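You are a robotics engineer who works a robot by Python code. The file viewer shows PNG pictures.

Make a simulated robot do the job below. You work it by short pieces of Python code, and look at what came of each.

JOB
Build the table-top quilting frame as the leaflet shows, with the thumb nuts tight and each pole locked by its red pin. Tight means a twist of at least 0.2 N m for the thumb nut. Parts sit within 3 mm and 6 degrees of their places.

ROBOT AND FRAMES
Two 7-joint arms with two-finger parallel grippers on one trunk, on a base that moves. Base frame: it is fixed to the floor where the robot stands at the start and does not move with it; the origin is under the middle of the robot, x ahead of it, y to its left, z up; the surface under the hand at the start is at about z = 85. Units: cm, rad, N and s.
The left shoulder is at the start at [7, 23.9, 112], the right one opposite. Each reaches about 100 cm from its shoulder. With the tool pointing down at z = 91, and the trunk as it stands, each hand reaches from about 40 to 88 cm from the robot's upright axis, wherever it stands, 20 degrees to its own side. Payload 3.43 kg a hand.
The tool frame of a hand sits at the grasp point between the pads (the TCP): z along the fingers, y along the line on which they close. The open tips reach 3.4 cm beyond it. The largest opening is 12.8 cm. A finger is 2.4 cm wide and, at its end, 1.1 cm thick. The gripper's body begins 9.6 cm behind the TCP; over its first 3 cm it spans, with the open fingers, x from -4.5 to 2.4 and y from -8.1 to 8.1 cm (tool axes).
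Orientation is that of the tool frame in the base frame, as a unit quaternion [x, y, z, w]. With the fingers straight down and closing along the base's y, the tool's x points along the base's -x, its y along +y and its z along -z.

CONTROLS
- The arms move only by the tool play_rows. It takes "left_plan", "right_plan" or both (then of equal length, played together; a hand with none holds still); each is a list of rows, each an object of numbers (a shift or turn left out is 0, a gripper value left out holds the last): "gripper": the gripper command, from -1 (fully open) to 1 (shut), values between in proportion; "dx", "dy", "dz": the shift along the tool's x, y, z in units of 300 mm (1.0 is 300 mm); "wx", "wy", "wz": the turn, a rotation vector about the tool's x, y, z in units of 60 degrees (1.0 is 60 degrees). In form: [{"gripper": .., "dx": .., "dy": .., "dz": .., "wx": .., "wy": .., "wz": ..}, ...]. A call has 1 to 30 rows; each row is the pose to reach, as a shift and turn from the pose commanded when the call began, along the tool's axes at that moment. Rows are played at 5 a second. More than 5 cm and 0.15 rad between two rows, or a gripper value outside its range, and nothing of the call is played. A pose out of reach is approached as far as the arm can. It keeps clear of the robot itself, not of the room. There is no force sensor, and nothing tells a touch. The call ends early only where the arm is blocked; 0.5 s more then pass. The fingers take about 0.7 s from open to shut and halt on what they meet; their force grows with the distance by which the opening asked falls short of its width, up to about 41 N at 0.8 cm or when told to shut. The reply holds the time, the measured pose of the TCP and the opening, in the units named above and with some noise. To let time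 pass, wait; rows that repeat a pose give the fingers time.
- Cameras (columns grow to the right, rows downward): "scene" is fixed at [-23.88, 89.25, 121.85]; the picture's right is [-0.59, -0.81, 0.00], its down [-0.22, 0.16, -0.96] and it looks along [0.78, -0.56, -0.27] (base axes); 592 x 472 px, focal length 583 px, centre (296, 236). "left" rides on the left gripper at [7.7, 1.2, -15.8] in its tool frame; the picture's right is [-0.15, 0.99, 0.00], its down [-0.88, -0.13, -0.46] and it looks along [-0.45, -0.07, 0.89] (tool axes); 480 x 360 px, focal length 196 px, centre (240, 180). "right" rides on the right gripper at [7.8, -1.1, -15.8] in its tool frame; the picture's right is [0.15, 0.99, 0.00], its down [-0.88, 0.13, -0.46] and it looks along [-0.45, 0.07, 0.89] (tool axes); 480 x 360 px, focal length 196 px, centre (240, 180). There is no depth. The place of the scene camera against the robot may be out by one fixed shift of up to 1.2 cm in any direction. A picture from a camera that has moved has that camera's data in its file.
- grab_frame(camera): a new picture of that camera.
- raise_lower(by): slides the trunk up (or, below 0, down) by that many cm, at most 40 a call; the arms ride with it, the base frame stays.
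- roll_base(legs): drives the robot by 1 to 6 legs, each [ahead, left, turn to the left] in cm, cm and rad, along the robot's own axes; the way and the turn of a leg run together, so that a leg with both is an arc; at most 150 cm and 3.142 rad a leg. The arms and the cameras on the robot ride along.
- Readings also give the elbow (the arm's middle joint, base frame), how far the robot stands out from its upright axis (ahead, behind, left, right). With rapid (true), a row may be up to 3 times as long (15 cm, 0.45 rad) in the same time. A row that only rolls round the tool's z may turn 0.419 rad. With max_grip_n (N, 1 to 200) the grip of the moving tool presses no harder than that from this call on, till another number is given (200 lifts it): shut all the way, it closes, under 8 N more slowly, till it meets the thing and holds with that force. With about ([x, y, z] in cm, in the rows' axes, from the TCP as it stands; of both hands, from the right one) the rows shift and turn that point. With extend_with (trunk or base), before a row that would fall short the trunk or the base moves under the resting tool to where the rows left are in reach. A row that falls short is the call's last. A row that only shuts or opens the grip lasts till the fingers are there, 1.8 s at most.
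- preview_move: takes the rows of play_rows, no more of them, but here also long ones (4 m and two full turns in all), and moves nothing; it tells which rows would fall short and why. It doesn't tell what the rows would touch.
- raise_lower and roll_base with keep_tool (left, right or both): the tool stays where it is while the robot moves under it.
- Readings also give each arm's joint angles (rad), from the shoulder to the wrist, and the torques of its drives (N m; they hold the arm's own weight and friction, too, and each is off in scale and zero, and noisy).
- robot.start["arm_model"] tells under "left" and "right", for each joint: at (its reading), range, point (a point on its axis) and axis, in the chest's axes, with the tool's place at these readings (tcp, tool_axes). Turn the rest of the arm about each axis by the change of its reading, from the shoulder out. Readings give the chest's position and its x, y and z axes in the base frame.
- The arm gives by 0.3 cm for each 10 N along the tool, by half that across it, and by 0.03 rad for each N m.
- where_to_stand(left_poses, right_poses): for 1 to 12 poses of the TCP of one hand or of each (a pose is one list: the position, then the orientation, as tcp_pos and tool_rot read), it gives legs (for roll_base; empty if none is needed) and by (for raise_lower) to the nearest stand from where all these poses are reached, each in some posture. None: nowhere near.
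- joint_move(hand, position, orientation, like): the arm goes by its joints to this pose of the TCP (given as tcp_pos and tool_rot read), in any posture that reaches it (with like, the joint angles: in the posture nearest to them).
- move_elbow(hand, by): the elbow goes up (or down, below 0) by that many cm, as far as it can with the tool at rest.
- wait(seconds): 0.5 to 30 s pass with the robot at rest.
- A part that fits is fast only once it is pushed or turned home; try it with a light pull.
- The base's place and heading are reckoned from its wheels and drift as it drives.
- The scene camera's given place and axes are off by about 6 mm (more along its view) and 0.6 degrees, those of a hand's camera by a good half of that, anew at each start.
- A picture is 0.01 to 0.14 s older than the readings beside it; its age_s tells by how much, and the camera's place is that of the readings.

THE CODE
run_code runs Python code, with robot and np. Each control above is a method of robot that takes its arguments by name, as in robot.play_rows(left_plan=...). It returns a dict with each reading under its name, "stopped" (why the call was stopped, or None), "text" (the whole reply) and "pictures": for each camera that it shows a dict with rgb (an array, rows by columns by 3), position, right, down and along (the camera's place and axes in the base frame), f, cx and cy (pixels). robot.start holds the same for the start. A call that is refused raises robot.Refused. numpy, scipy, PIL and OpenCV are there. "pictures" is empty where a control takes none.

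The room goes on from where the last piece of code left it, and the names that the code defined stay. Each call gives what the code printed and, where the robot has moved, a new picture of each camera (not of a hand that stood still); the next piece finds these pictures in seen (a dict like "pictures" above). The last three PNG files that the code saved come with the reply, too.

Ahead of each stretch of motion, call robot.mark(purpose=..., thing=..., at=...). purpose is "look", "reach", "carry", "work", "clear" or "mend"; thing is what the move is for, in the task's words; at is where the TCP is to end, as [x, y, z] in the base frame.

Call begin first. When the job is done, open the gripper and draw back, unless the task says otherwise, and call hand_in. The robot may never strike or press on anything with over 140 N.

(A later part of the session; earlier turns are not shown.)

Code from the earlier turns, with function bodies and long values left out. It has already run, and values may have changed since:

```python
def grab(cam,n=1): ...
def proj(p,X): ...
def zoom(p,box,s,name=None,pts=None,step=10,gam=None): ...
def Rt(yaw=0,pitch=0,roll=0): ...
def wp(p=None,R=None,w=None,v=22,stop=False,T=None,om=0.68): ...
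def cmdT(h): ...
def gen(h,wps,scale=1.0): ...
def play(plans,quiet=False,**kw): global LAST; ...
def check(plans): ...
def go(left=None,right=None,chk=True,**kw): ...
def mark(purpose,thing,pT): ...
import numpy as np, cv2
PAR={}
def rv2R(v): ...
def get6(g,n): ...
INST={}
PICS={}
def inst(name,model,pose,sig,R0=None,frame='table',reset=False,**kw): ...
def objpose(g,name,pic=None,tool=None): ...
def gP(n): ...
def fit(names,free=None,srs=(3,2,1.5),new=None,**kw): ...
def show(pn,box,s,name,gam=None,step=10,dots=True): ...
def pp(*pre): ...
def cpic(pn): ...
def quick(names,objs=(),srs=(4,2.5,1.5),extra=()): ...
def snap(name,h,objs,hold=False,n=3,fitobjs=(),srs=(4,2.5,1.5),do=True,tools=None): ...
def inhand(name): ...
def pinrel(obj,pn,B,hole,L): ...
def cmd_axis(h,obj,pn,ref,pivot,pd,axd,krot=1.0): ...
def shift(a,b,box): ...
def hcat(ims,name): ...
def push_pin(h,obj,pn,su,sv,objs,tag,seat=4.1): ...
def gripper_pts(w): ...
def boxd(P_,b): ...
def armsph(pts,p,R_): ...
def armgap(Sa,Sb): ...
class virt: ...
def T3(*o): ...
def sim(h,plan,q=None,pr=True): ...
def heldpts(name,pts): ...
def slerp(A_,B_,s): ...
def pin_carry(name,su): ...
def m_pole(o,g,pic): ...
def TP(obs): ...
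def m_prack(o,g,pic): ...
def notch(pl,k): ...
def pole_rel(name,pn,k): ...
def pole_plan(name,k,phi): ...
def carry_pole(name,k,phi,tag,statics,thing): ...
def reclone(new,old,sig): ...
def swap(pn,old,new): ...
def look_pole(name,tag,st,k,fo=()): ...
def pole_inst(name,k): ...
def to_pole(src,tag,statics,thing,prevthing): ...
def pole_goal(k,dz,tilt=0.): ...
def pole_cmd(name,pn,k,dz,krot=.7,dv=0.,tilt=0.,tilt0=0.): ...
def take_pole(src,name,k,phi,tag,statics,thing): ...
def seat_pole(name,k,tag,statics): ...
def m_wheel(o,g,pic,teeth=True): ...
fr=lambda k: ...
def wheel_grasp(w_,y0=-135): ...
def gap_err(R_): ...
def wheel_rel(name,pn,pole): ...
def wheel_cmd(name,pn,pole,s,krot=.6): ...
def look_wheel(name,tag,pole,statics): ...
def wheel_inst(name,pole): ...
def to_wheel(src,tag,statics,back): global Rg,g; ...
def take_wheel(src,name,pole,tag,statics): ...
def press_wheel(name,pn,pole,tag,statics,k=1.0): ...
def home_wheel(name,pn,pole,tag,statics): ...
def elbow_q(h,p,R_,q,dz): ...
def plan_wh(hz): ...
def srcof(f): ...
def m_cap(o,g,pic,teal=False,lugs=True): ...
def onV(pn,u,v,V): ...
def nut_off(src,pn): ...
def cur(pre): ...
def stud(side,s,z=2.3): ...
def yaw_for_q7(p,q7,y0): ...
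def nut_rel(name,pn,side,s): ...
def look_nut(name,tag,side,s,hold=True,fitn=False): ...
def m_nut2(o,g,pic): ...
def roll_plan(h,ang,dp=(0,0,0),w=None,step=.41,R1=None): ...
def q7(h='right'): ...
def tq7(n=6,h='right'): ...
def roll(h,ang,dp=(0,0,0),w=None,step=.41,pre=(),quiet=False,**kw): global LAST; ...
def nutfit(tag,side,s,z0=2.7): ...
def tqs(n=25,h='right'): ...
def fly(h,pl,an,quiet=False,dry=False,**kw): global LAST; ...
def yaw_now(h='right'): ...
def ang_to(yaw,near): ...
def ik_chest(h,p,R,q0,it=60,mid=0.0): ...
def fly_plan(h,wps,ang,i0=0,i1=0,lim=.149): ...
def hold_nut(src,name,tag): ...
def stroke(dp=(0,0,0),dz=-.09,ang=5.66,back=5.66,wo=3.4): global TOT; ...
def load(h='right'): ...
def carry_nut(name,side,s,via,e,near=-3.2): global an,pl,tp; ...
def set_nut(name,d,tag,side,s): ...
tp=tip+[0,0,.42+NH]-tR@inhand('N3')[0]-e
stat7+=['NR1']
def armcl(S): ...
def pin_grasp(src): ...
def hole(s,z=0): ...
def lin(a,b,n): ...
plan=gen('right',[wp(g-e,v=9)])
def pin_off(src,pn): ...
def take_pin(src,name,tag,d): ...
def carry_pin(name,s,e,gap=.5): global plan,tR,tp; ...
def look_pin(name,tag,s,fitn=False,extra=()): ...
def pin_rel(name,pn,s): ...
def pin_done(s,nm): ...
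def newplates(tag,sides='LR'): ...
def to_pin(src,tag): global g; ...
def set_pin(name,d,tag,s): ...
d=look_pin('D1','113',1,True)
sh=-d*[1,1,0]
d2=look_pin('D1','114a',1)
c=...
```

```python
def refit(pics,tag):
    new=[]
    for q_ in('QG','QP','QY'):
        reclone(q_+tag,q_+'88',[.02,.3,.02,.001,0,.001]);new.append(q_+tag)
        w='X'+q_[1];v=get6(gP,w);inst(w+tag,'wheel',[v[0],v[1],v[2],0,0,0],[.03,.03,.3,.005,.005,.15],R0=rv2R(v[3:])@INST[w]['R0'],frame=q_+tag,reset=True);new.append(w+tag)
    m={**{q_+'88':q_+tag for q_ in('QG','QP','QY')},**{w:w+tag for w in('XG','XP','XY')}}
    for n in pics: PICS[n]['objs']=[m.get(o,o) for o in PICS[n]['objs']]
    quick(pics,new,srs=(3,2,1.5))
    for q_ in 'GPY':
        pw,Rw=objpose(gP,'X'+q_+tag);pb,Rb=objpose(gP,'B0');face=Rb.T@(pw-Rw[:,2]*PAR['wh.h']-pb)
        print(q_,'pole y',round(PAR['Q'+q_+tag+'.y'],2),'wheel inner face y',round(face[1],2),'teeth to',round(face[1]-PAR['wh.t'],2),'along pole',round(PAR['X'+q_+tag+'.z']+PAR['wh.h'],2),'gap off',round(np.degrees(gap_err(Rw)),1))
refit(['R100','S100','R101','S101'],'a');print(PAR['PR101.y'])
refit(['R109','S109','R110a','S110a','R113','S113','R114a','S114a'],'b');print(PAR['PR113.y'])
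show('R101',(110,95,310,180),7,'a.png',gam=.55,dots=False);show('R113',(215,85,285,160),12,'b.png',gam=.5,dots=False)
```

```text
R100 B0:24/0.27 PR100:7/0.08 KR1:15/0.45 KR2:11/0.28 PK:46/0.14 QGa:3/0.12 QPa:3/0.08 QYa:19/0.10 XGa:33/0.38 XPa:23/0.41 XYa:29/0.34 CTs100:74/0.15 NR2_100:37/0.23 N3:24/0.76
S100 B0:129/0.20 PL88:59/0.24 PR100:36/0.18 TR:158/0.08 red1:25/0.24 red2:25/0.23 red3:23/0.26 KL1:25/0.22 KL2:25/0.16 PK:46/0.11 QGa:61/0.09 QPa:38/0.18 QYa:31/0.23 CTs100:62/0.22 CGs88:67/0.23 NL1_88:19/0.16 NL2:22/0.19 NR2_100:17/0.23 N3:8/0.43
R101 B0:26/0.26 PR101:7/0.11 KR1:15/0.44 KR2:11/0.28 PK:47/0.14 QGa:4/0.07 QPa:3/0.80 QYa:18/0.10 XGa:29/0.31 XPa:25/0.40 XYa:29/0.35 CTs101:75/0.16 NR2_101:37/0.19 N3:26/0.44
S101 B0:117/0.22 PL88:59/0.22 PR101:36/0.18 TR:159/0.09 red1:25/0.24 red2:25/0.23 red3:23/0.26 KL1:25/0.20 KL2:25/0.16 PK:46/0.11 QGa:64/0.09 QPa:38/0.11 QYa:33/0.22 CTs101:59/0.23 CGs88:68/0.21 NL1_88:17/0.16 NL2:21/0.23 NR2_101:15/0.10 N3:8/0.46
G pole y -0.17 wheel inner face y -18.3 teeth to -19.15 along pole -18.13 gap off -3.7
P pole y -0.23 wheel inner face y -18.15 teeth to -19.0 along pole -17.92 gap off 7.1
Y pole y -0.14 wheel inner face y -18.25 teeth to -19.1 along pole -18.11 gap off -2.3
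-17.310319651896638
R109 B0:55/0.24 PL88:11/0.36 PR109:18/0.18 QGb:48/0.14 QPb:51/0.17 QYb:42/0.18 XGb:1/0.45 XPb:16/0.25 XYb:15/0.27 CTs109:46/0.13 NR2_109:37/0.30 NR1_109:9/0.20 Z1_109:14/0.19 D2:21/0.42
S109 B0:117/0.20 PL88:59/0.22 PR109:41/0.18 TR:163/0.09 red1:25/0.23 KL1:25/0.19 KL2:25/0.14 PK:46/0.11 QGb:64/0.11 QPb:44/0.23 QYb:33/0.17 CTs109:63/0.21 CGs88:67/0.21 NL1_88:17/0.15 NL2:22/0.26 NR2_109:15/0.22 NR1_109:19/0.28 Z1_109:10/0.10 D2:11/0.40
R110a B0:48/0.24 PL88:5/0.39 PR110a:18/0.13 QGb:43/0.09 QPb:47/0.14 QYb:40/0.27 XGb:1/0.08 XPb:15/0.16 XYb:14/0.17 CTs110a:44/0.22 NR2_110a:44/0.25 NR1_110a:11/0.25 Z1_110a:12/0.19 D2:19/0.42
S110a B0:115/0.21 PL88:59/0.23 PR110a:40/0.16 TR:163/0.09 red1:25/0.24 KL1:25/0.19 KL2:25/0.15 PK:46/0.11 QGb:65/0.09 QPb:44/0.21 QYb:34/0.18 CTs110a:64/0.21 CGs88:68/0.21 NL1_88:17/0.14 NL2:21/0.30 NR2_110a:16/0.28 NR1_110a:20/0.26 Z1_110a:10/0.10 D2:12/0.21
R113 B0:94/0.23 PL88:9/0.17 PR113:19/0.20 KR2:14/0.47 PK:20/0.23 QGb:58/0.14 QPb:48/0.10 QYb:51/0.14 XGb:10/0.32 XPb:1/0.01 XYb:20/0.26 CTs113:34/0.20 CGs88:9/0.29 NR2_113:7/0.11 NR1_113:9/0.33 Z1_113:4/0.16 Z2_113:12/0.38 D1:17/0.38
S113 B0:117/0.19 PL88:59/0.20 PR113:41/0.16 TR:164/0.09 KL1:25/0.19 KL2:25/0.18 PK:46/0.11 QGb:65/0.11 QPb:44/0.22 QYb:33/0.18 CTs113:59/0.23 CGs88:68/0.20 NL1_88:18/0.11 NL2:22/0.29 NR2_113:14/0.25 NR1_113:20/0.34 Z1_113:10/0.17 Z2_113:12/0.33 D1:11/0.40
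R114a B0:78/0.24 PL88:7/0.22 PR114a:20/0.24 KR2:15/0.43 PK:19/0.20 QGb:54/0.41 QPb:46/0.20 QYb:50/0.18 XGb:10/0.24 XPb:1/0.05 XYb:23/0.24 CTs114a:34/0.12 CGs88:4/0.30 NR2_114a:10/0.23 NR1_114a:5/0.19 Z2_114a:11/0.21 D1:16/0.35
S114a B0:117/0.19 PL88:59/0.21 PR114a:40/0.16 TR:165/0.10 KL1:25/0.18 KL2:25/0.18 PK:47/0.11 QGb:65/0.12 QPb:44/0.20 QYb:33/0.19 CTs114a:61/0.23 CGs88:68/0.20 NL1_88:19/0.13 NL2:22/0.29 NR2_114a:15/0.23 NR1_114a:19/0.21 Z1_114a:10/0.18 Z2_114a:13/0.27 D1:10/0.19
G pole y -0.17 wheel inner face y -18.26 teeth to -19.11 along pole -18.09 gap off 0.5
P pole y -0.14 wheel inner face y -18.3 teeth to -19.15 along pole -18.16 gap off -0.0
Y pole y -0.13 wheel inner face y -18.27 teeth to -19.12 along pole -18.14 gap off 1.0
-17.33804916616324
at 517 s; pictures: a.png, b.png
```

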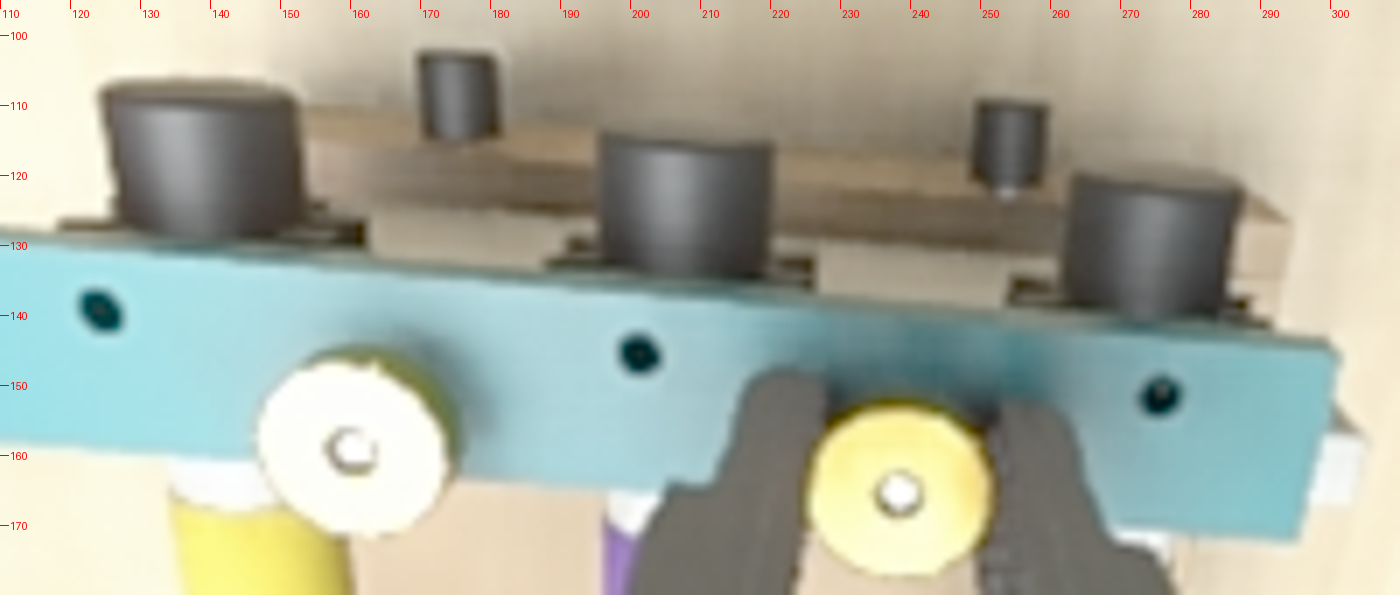

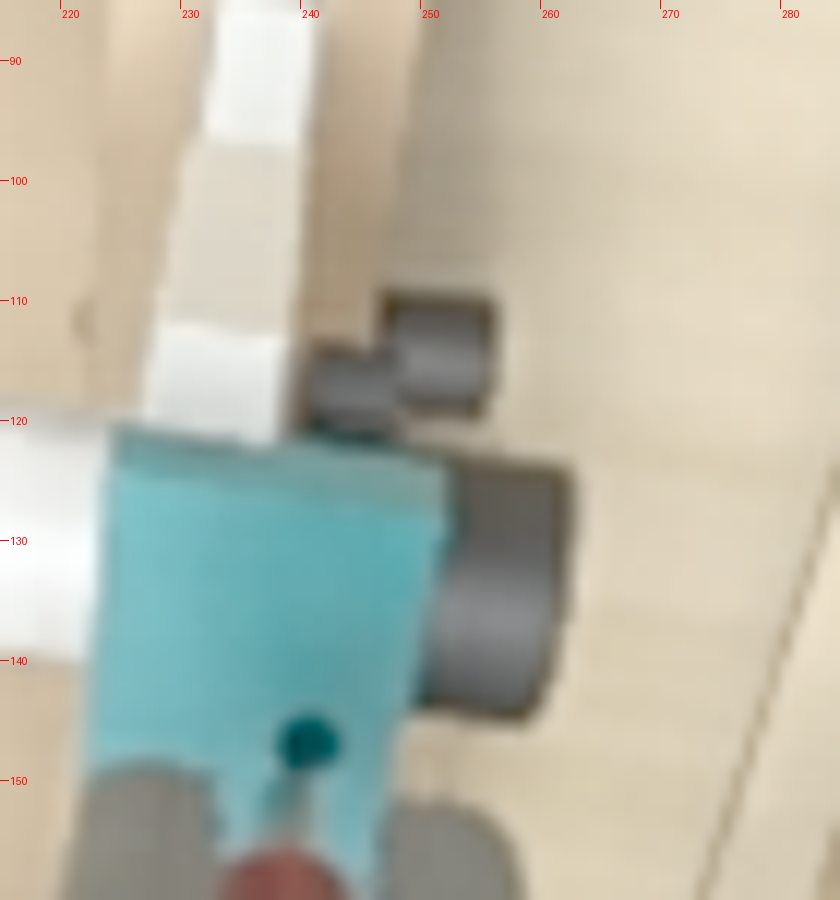

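```python
pp('KR1','KR2','KL1','KL2','blk','base');print(INST['KR1'],INST['KL1'])
pics=['R93','R94','R95','R100','R101','R91','R92a','R92b','R98','R99','R113','R114a','R114b','R109']
for k in('KR1','KR2'):
    reclone(k+'n',k,[.03,.3,.03,.005,.005,.005])
    for n in pics: PICS[n]['objs']=[k+'n' if o==k else o for o in PICS[n]['objs']]
fit(pics,free=lambda k:k.startswith(('KR1n.','KR2n.')),srs=(3,2,1.5));pp('KR1n','KR2n')
hcat([zoom(cpic(n),b,14,gam=.6) for n,b in(('R101',(240,103,268,131)),('R101',(162,96,190,124)),('R95',(288,98,316,126)),('R95',(208,102,236,130)))],'a.png')
hcat([zoom(cpic(n),b,10,gam=.6) for n,b in(('R58r',(108,188,148,228)),('R58r',(200,195,240,235)),('R88',(208,98,248,138)),('R69r',(245,78,285,118)))],'b.png')
```

```text
KR1 x=-5.941(0.025) y=-20.913(0.053) z=3.520(0.031) a=0.0000(0.000) b=0.0000(0.000) c=0.0000(0.000)
KR2 x=6.031(0.032) y=-21.038(0.079) z=3.555(0.040) a=0.0000(0.000) b=0.0000(0.000) c=0.0000(0.000)
KL1 x=-6.059(0.014) y=20.927(0.032) z=3.510(0.022) a=0.0000(0.000) b=0.0000(0.000) c=0.0000(0.000)
KL2 x=6.026(0.016) y=20.949(0.027) z=3.519(0.027) a=0.0000(0.000) b=0.0000(0.000) c=0.0000(0.000)
blk r=0.862(0.002) h=1.770(0.011) sr=0.403(0.007) sl=3.983(0.047)
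base L=12.142(0.006) Vo=19.163(0.009) Ls=11.048(0.009) Vs=17.319(0.007) sw=0.591(0.004) zb=1.863(0.018) zr=4.936(0.016) hU=5.996(0.011) hz=3.598(0.020) hr=0.400(0.008)
{'model': 'pin', 'R0': array([[ 1.,  0.,  0.],
       [ 0.,  0., -1.],
       [ 0.,  1.,  0.]]), 'frame': 'B0', 'kw': {'k': 'blk'}} {'model': 'pin', 'R0': array([[ 1.,  0.,  0.],
       [ 0.,  0.,  1.],
       [ 0., -1.,  0.]]), 'frame': 'B0', 'kw': {'k': 'blk'}}
KR1n x=-5.902(0.011) y=-20.968(0.027) z=3.499(0.028) a=-0.0001(0.005) b=-0.0000(0.005) c=-0.0003(0.005)
KR2n x=6.080(0.011) y=-20.956(0.020) z=3.545(0.023) a=0.0002(0.005) b=0.0000(0.005) c=0.0005(0.005)
at 517 s; pictures: a.png, b.png
```

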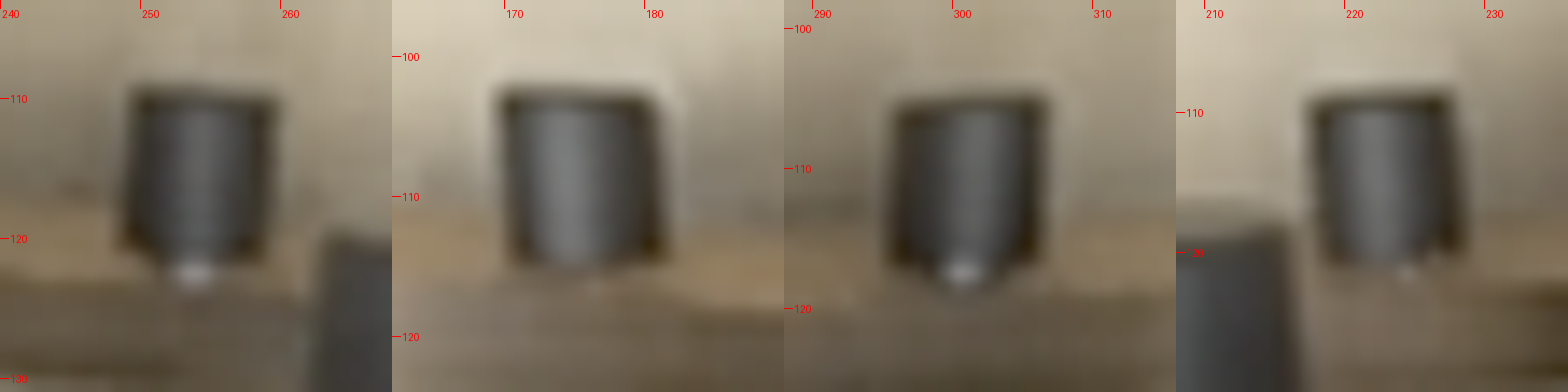

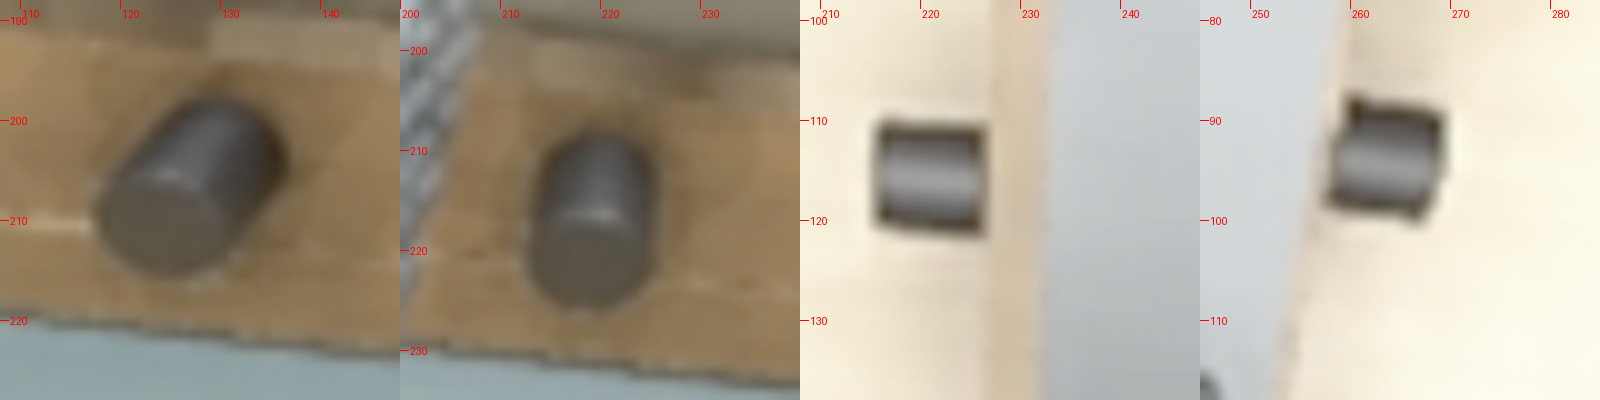

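```python
def ov(pn,box,s=24):
    p=cpic(pn);pb,Rb=objpose(gP,'B0');P=[]
    for u in(-6,6):
        for y in(-19.163,-20.93):
            for a in np.linspace(0,np.pi,9): P.append(pb+Rb@[u+.05+.862*np.cos(a),y,3.55+.862*np.sin(a)])
        for du in np.linspace(-2,2,9):
            for z in(4.936,0): P.append(pb+Rb@[u+du,-19.163,z])
    return zoom(p,box,s,pts=proj(p,np.array(P)),gam=.6)
hcat([ov('R101',(240,103,268,131)),ov('R101',(162,96,190,124))],'a.png')
hcat([ov('R95',(288,98,316,126)),ov('R95',(208,102,236,130))],'b.png')
```

```text
at 517 s; pictures: a.png, b.png
```

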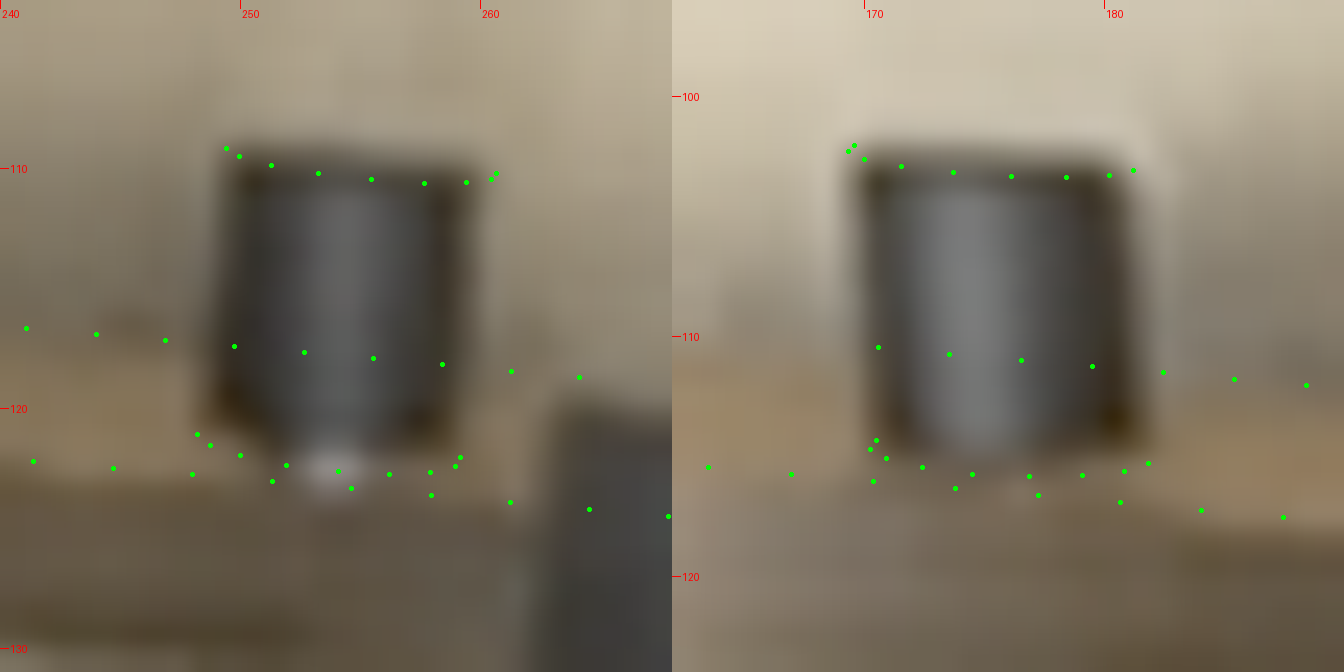

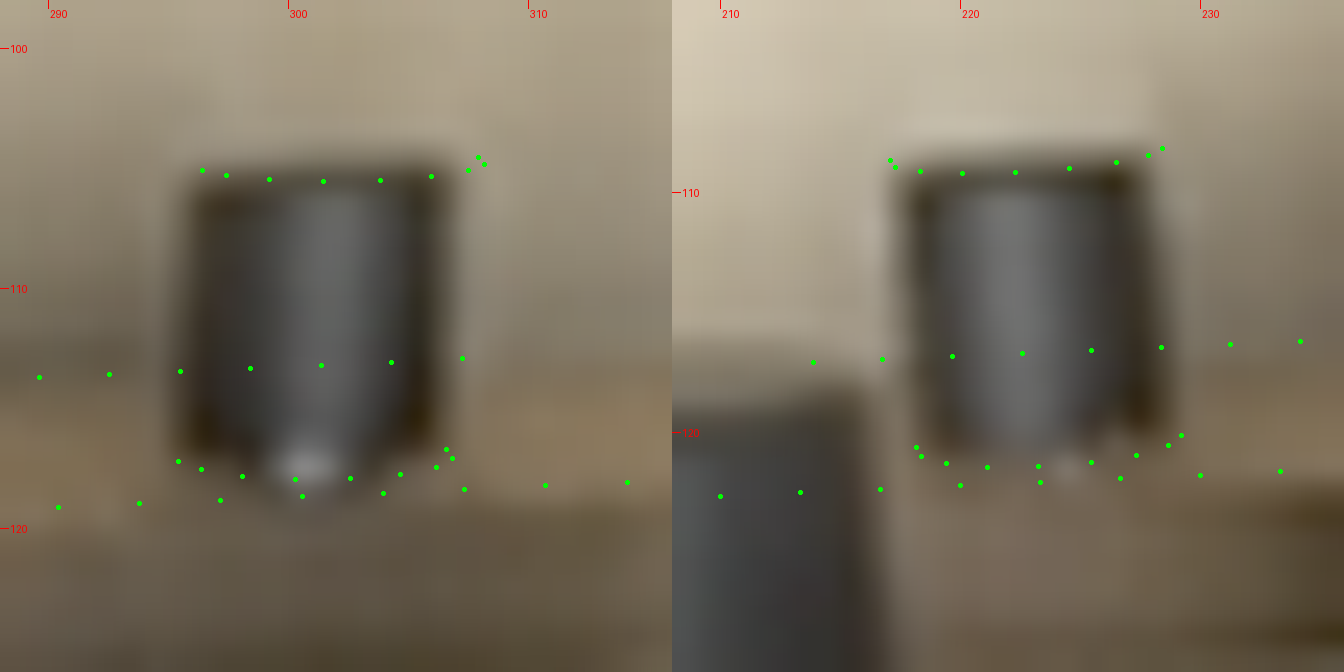

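```python
pin_done(1,'Z3')
c,cR=cmdT('right');end=np.array([11,-25,117.])
plan=gen('right',[wp(c+[0,0,.45],T=.15,stop=True),wp(w=2.7,T=.15,stop=True),wp(c+[.6,0,4.2],v=16),wp(end,Rt(180,5),w=7,v=18)]);sim('right',plan);check({'right':plan})
mark('clear','red pin',end);play({'right':plan})
new=newplates('F','LR')
st=[{'QG88':'QGb','QP88':'QPb','QY88':'QYb','XG':'XGb','XP':'XPb','XY':'XYb','KR1':'KR1n','KR2':'KR2n'}.get(o,o) for o in stat7]
snap('RF','right',st,do=False);snap('SF','scene',st,do=False,n=6)
quick(['RF','SF'],new+['QGb','QPb','QYb','KL1','KL2']);pp(*new,'QGb','QPb','QYb','KL1','KL2','B0')
show('SF',(280,150,505,315),5,'a.png',dots=False);show('RF',(60,60,330,240),4,'b.png',dots=False)
```

```text
right 9 rows; margin (0.07, 6, 7) q end [ 1.61  1.34 -1.29  1.82 -1.42  1.94  0.8 ] elbow [-12. -45. 130.] {'fing-PR': (1.0, 0), 'fing-QY': (2.1, 0), 'fing-XY': (1.3, 0), 'fing-sR2': (2.1, 2), 'fing-CTs': (0.0, 0), 'fing-Z3': (0.0, 0)}
t 519.4 rows 9
right: at [ 10.81 -25.01 116.94] err [-0.19 -0.01 -0.06] rot [-2.  4. -0.] w 7.01 elbow [-12. -45. 130.]
    q [1.585, 1.349, -1.253, 1.829, -1.414, 1.953, 0.801] tq [11.21, 1.58, 14.05, 2.14, -0.05, 0.3, 0.11]
right tool [ 10.56 -25.02 117.12] err [-0.44 -0.02  0.12] rot mrad [-1.4  8.1  0.3]
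RF B0:110/0.21 PLF:23/0.45 PRF:19/0.19 KR1n:4/0.27 KR2n:7/0.20 PK:56/0.16 QGb:54/0.19 QPb:59/0.18 QYb:55/0.16 XGb:11/0.32 XPb:13/0.31 XYb:11/0.37 CTsF:15/0.27 CGsF:21/0.17 NR2_F:7/0.34 NR1_F:2/1.11 Z1_F:13/0.20 Z3_F:20/0.20 Fright:31/0.11
SF B0:119/0.19 PLF:59/0.20 PRF:40/0.16 TR:165/0.09 KL1:25/0.21 KL2:25/0.10 PK:46/0.11 QGb:65/0.09 QPb:36/0.13 QYb:32/0.16 CTsF:62/0.21 CGsF:67/0.15 NL1_F:18/0.14 NL2_F:21/0.28 NR2_F:14/0.17 NR1_F:21/0.39 Z1_F:9/0.15 Z2_F:11/0.32 Z3_F:13/0.42
PLF x=-0.105(0.020) y=17.324(0.034) z=14.922(0.011) a=0.0027(0.005) b=-0.0001(0.001) c=0.0000(0.001)
PRF x=-0.042(0.019) y=-17.363(0.027) z=14.898(0.011) a=0.0008(0.006) b=-0.0001(0.001) c=0.0001(0.001)
CTsF x=0.110(0.025) y=-0.037(0.024) z=1.011(0.012) a=0.0018(0.003) b=0.0000(0.002) c=0.0017(0.002)
CGsF x=-0.073(0.023) y=-0.102(0.027) z=1.001(0.011) a=-0.0056(0.003) b=-0.0012(0.001) c=0.0015(0.002)
NL1_F x=-3.759(0.025) y=-0.019(0.028) z=2.402(0.036) a=0.0001(0.003) b=0.0010(0.003) c=0.0000(0.001)
NL2_F x=3.742(0.026) y=-0.004(0.028) z=2.402(0.037) a=-0.0001(0.003) b=0.0001(0.003) c=0.0000(0.001)
NR2_F x=3.800(0.025) y=0.040(0.028) z=2.427(0.043) a=0.0002(0.003) b=0.0007(0.003) c=-0.0000(0.001)
NR1_F x=-3.760(0.027) y=0.019(0.029) z=2.395(0.041) a=0.0004(0.003) b=-0.0003(0.003) c=-0.0000(0.001)
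Z1_F x=-7.513(0.030) y=-1.258(0.032) z=2.707(0.061) a=0.0002(0.010) b=0.0031(0.010) c=-0.0000(0.001)
Z2_F x=0.032(0.034) y=-1.268(0.039) z=2.835(0.071) a=0.0001(0.010) b=0.0019(0.010) c=0.0000(0.001)
Z3_F x=7.548(0.030) y=-1.255(0.029) z=2.742(0.065) a=-0.0004(0.010) b=-0.0005(0.010) c=-0.0000(0.001)
QGb x=-7.580(0.014) y=-0.091(0.045) z=12.342(0.012) a=-0.0001(0.001) b=0.0000(0.000) c=-0.0004(0.001)
QPb x=-0.084(0.014) y=-0.301(0.055) z=12.343(0.014) a=0.0001(0.001) b=0.0000(0.000) c=-0.0005(0.001)
QYb x=7.456(0.013) y=-0.149(0.051) z=12.359(0.016) a=0.0002(0.001) b=0.0000(0.000) c=0.0006(0.001)
KL1 x=-6.042(0.042) y=20.878(0.097) z=3.495(0.037) a=0.0000(0.000) b=0.0000(0.000) c=0.0000(0.000)
KL2 x=5.989(0.044) y=20.971(0.087) z=3.513(0.033) a=0.0000(0.000) b=0.0000(0.000) c=0.0000(0.000)
B0 x=0.493(0.011) y=0.456(0.011) z=85.172(0.021) a=0.0002(0.000) b=-0.0004(0.000) c=0.0083(0.000)
at 519 s; pictures: scene, right, a.png, b.png
```

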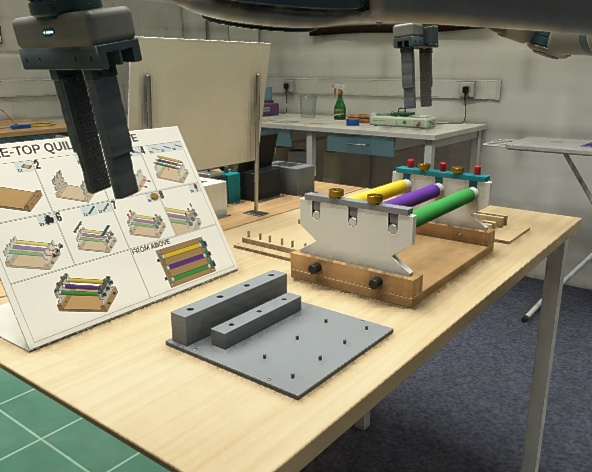

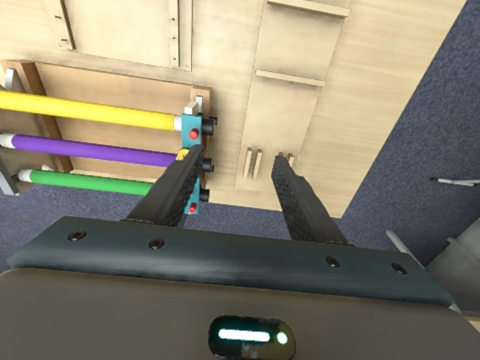

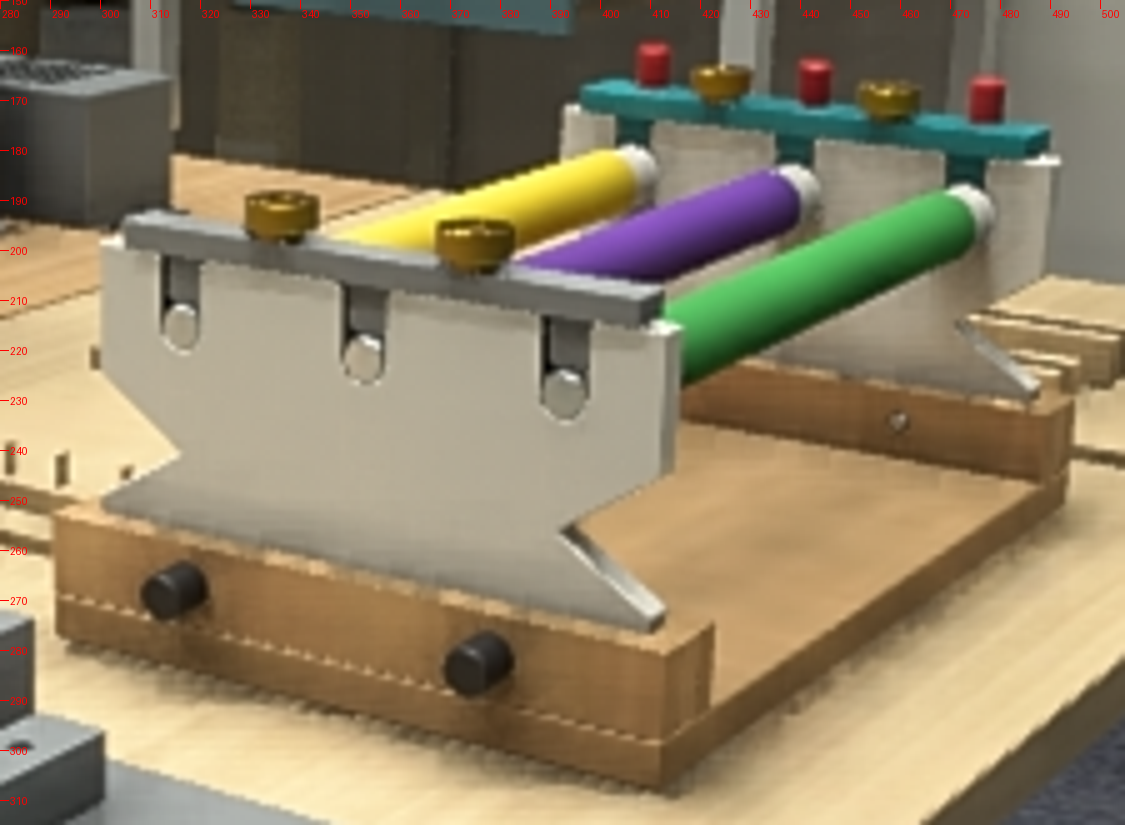

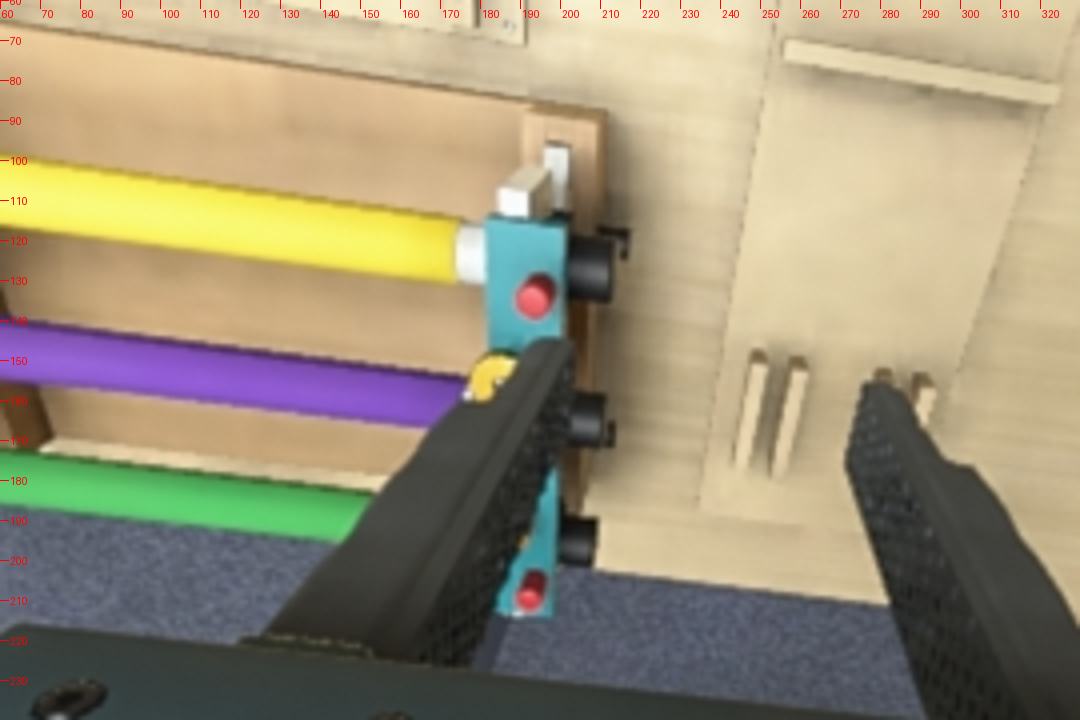

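```python
Pr=grab('right',10)
for nm,u in(('G',-7.55),('P',-.06),('Y',7.5)):
    pb,Rb=objpose(gP,'B0');p=cpic('RF')
    # edge of the wheel knob's end and of the left collar, along lines parallel to the pole
    out=[]
    for (y0,y1,dz,du) in((-22.2,-20.2,1.42*.9,0),(13.6,15.4,1.0,.9),(-15.6,-13.6,1.0,.9)):
        ys=np.linspace(y0,y1,101);uv=proj(p,np.array([pb+Rb@[u+du,y,12.35+dz] for y in ys]))
        import scipy.ndimage as ndi
        img=Pr['rgb'].astype(float)@[.299,.587,.114];v=ndi.map_coordinates(img,[uv[:,1]-.5,uv[:,0]-.5],order=1)
        dv=np.abs(np.gradient(v));w=np.clip(dv-.4*dv.max(),0,None);out.append((round(float((w*ys).sum()/w.sum()),2),round(float(np.ptp(v)))))
    print(nm,out)
zoom(cpic('SF'),(305,200,405,240),13,'a.png',gam=.7);zoom(cpic('SF'),(395,170,490,205),13,'b.png',gam=.7);zoom(Pr,(0,85,60,195),9,'c.png',gam=.7)
```

```text
G [(-21.26, 158), (14.31, 91), (-14.84, 30)]
P [(-21.84, 77), (14.27, 138), (-14.69, 98)]
code184:10: RuntimeWarning: invalid value encountered in scalar divide
  dv=np.abs(np.gradient(v));w=np.clip(dv-.4*dv.max(),0,None);out.append((round(float((w*ys).sum()/w.sum()),2),round(float(np.ptp(v)))))
Y [(-21.13, 66), (nan, 0), (-14.67, 29)]
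at 519 s; pictures: a.png, b.png, c.png
```

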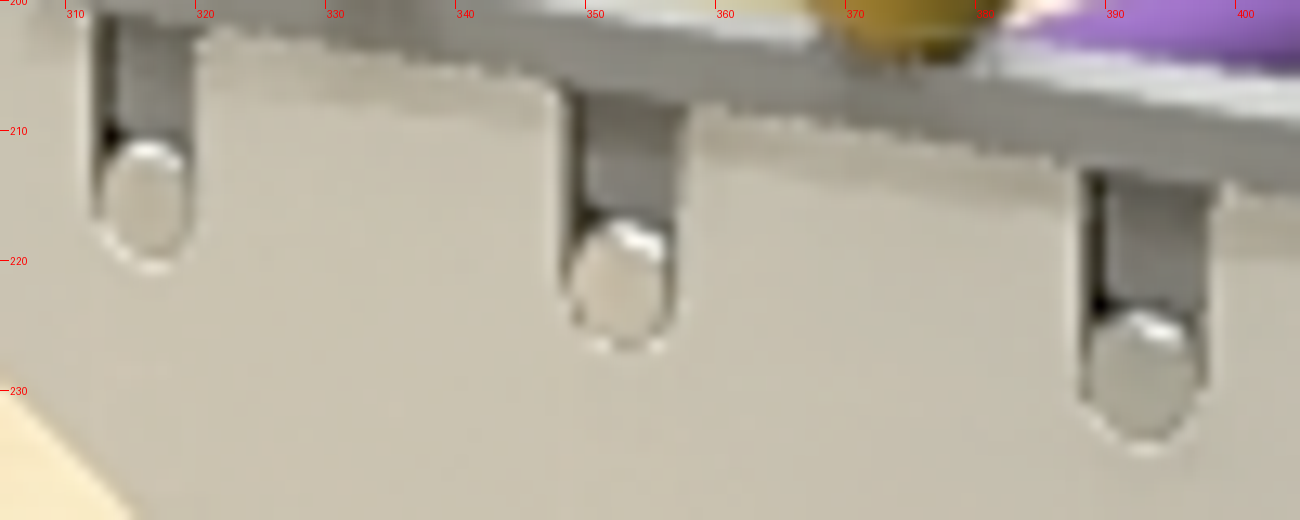

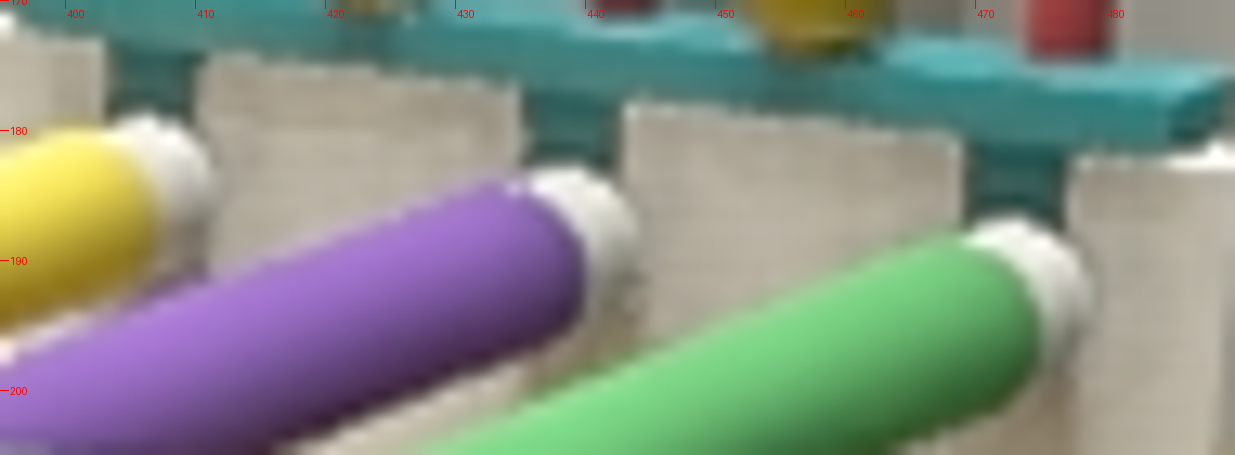

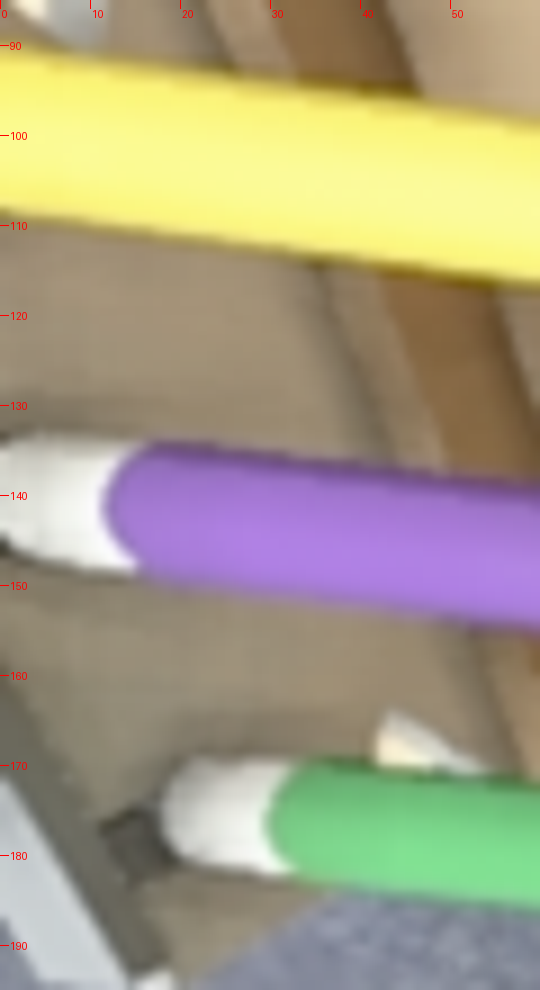

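Request:
hand_in()

```text
Handed in.
```

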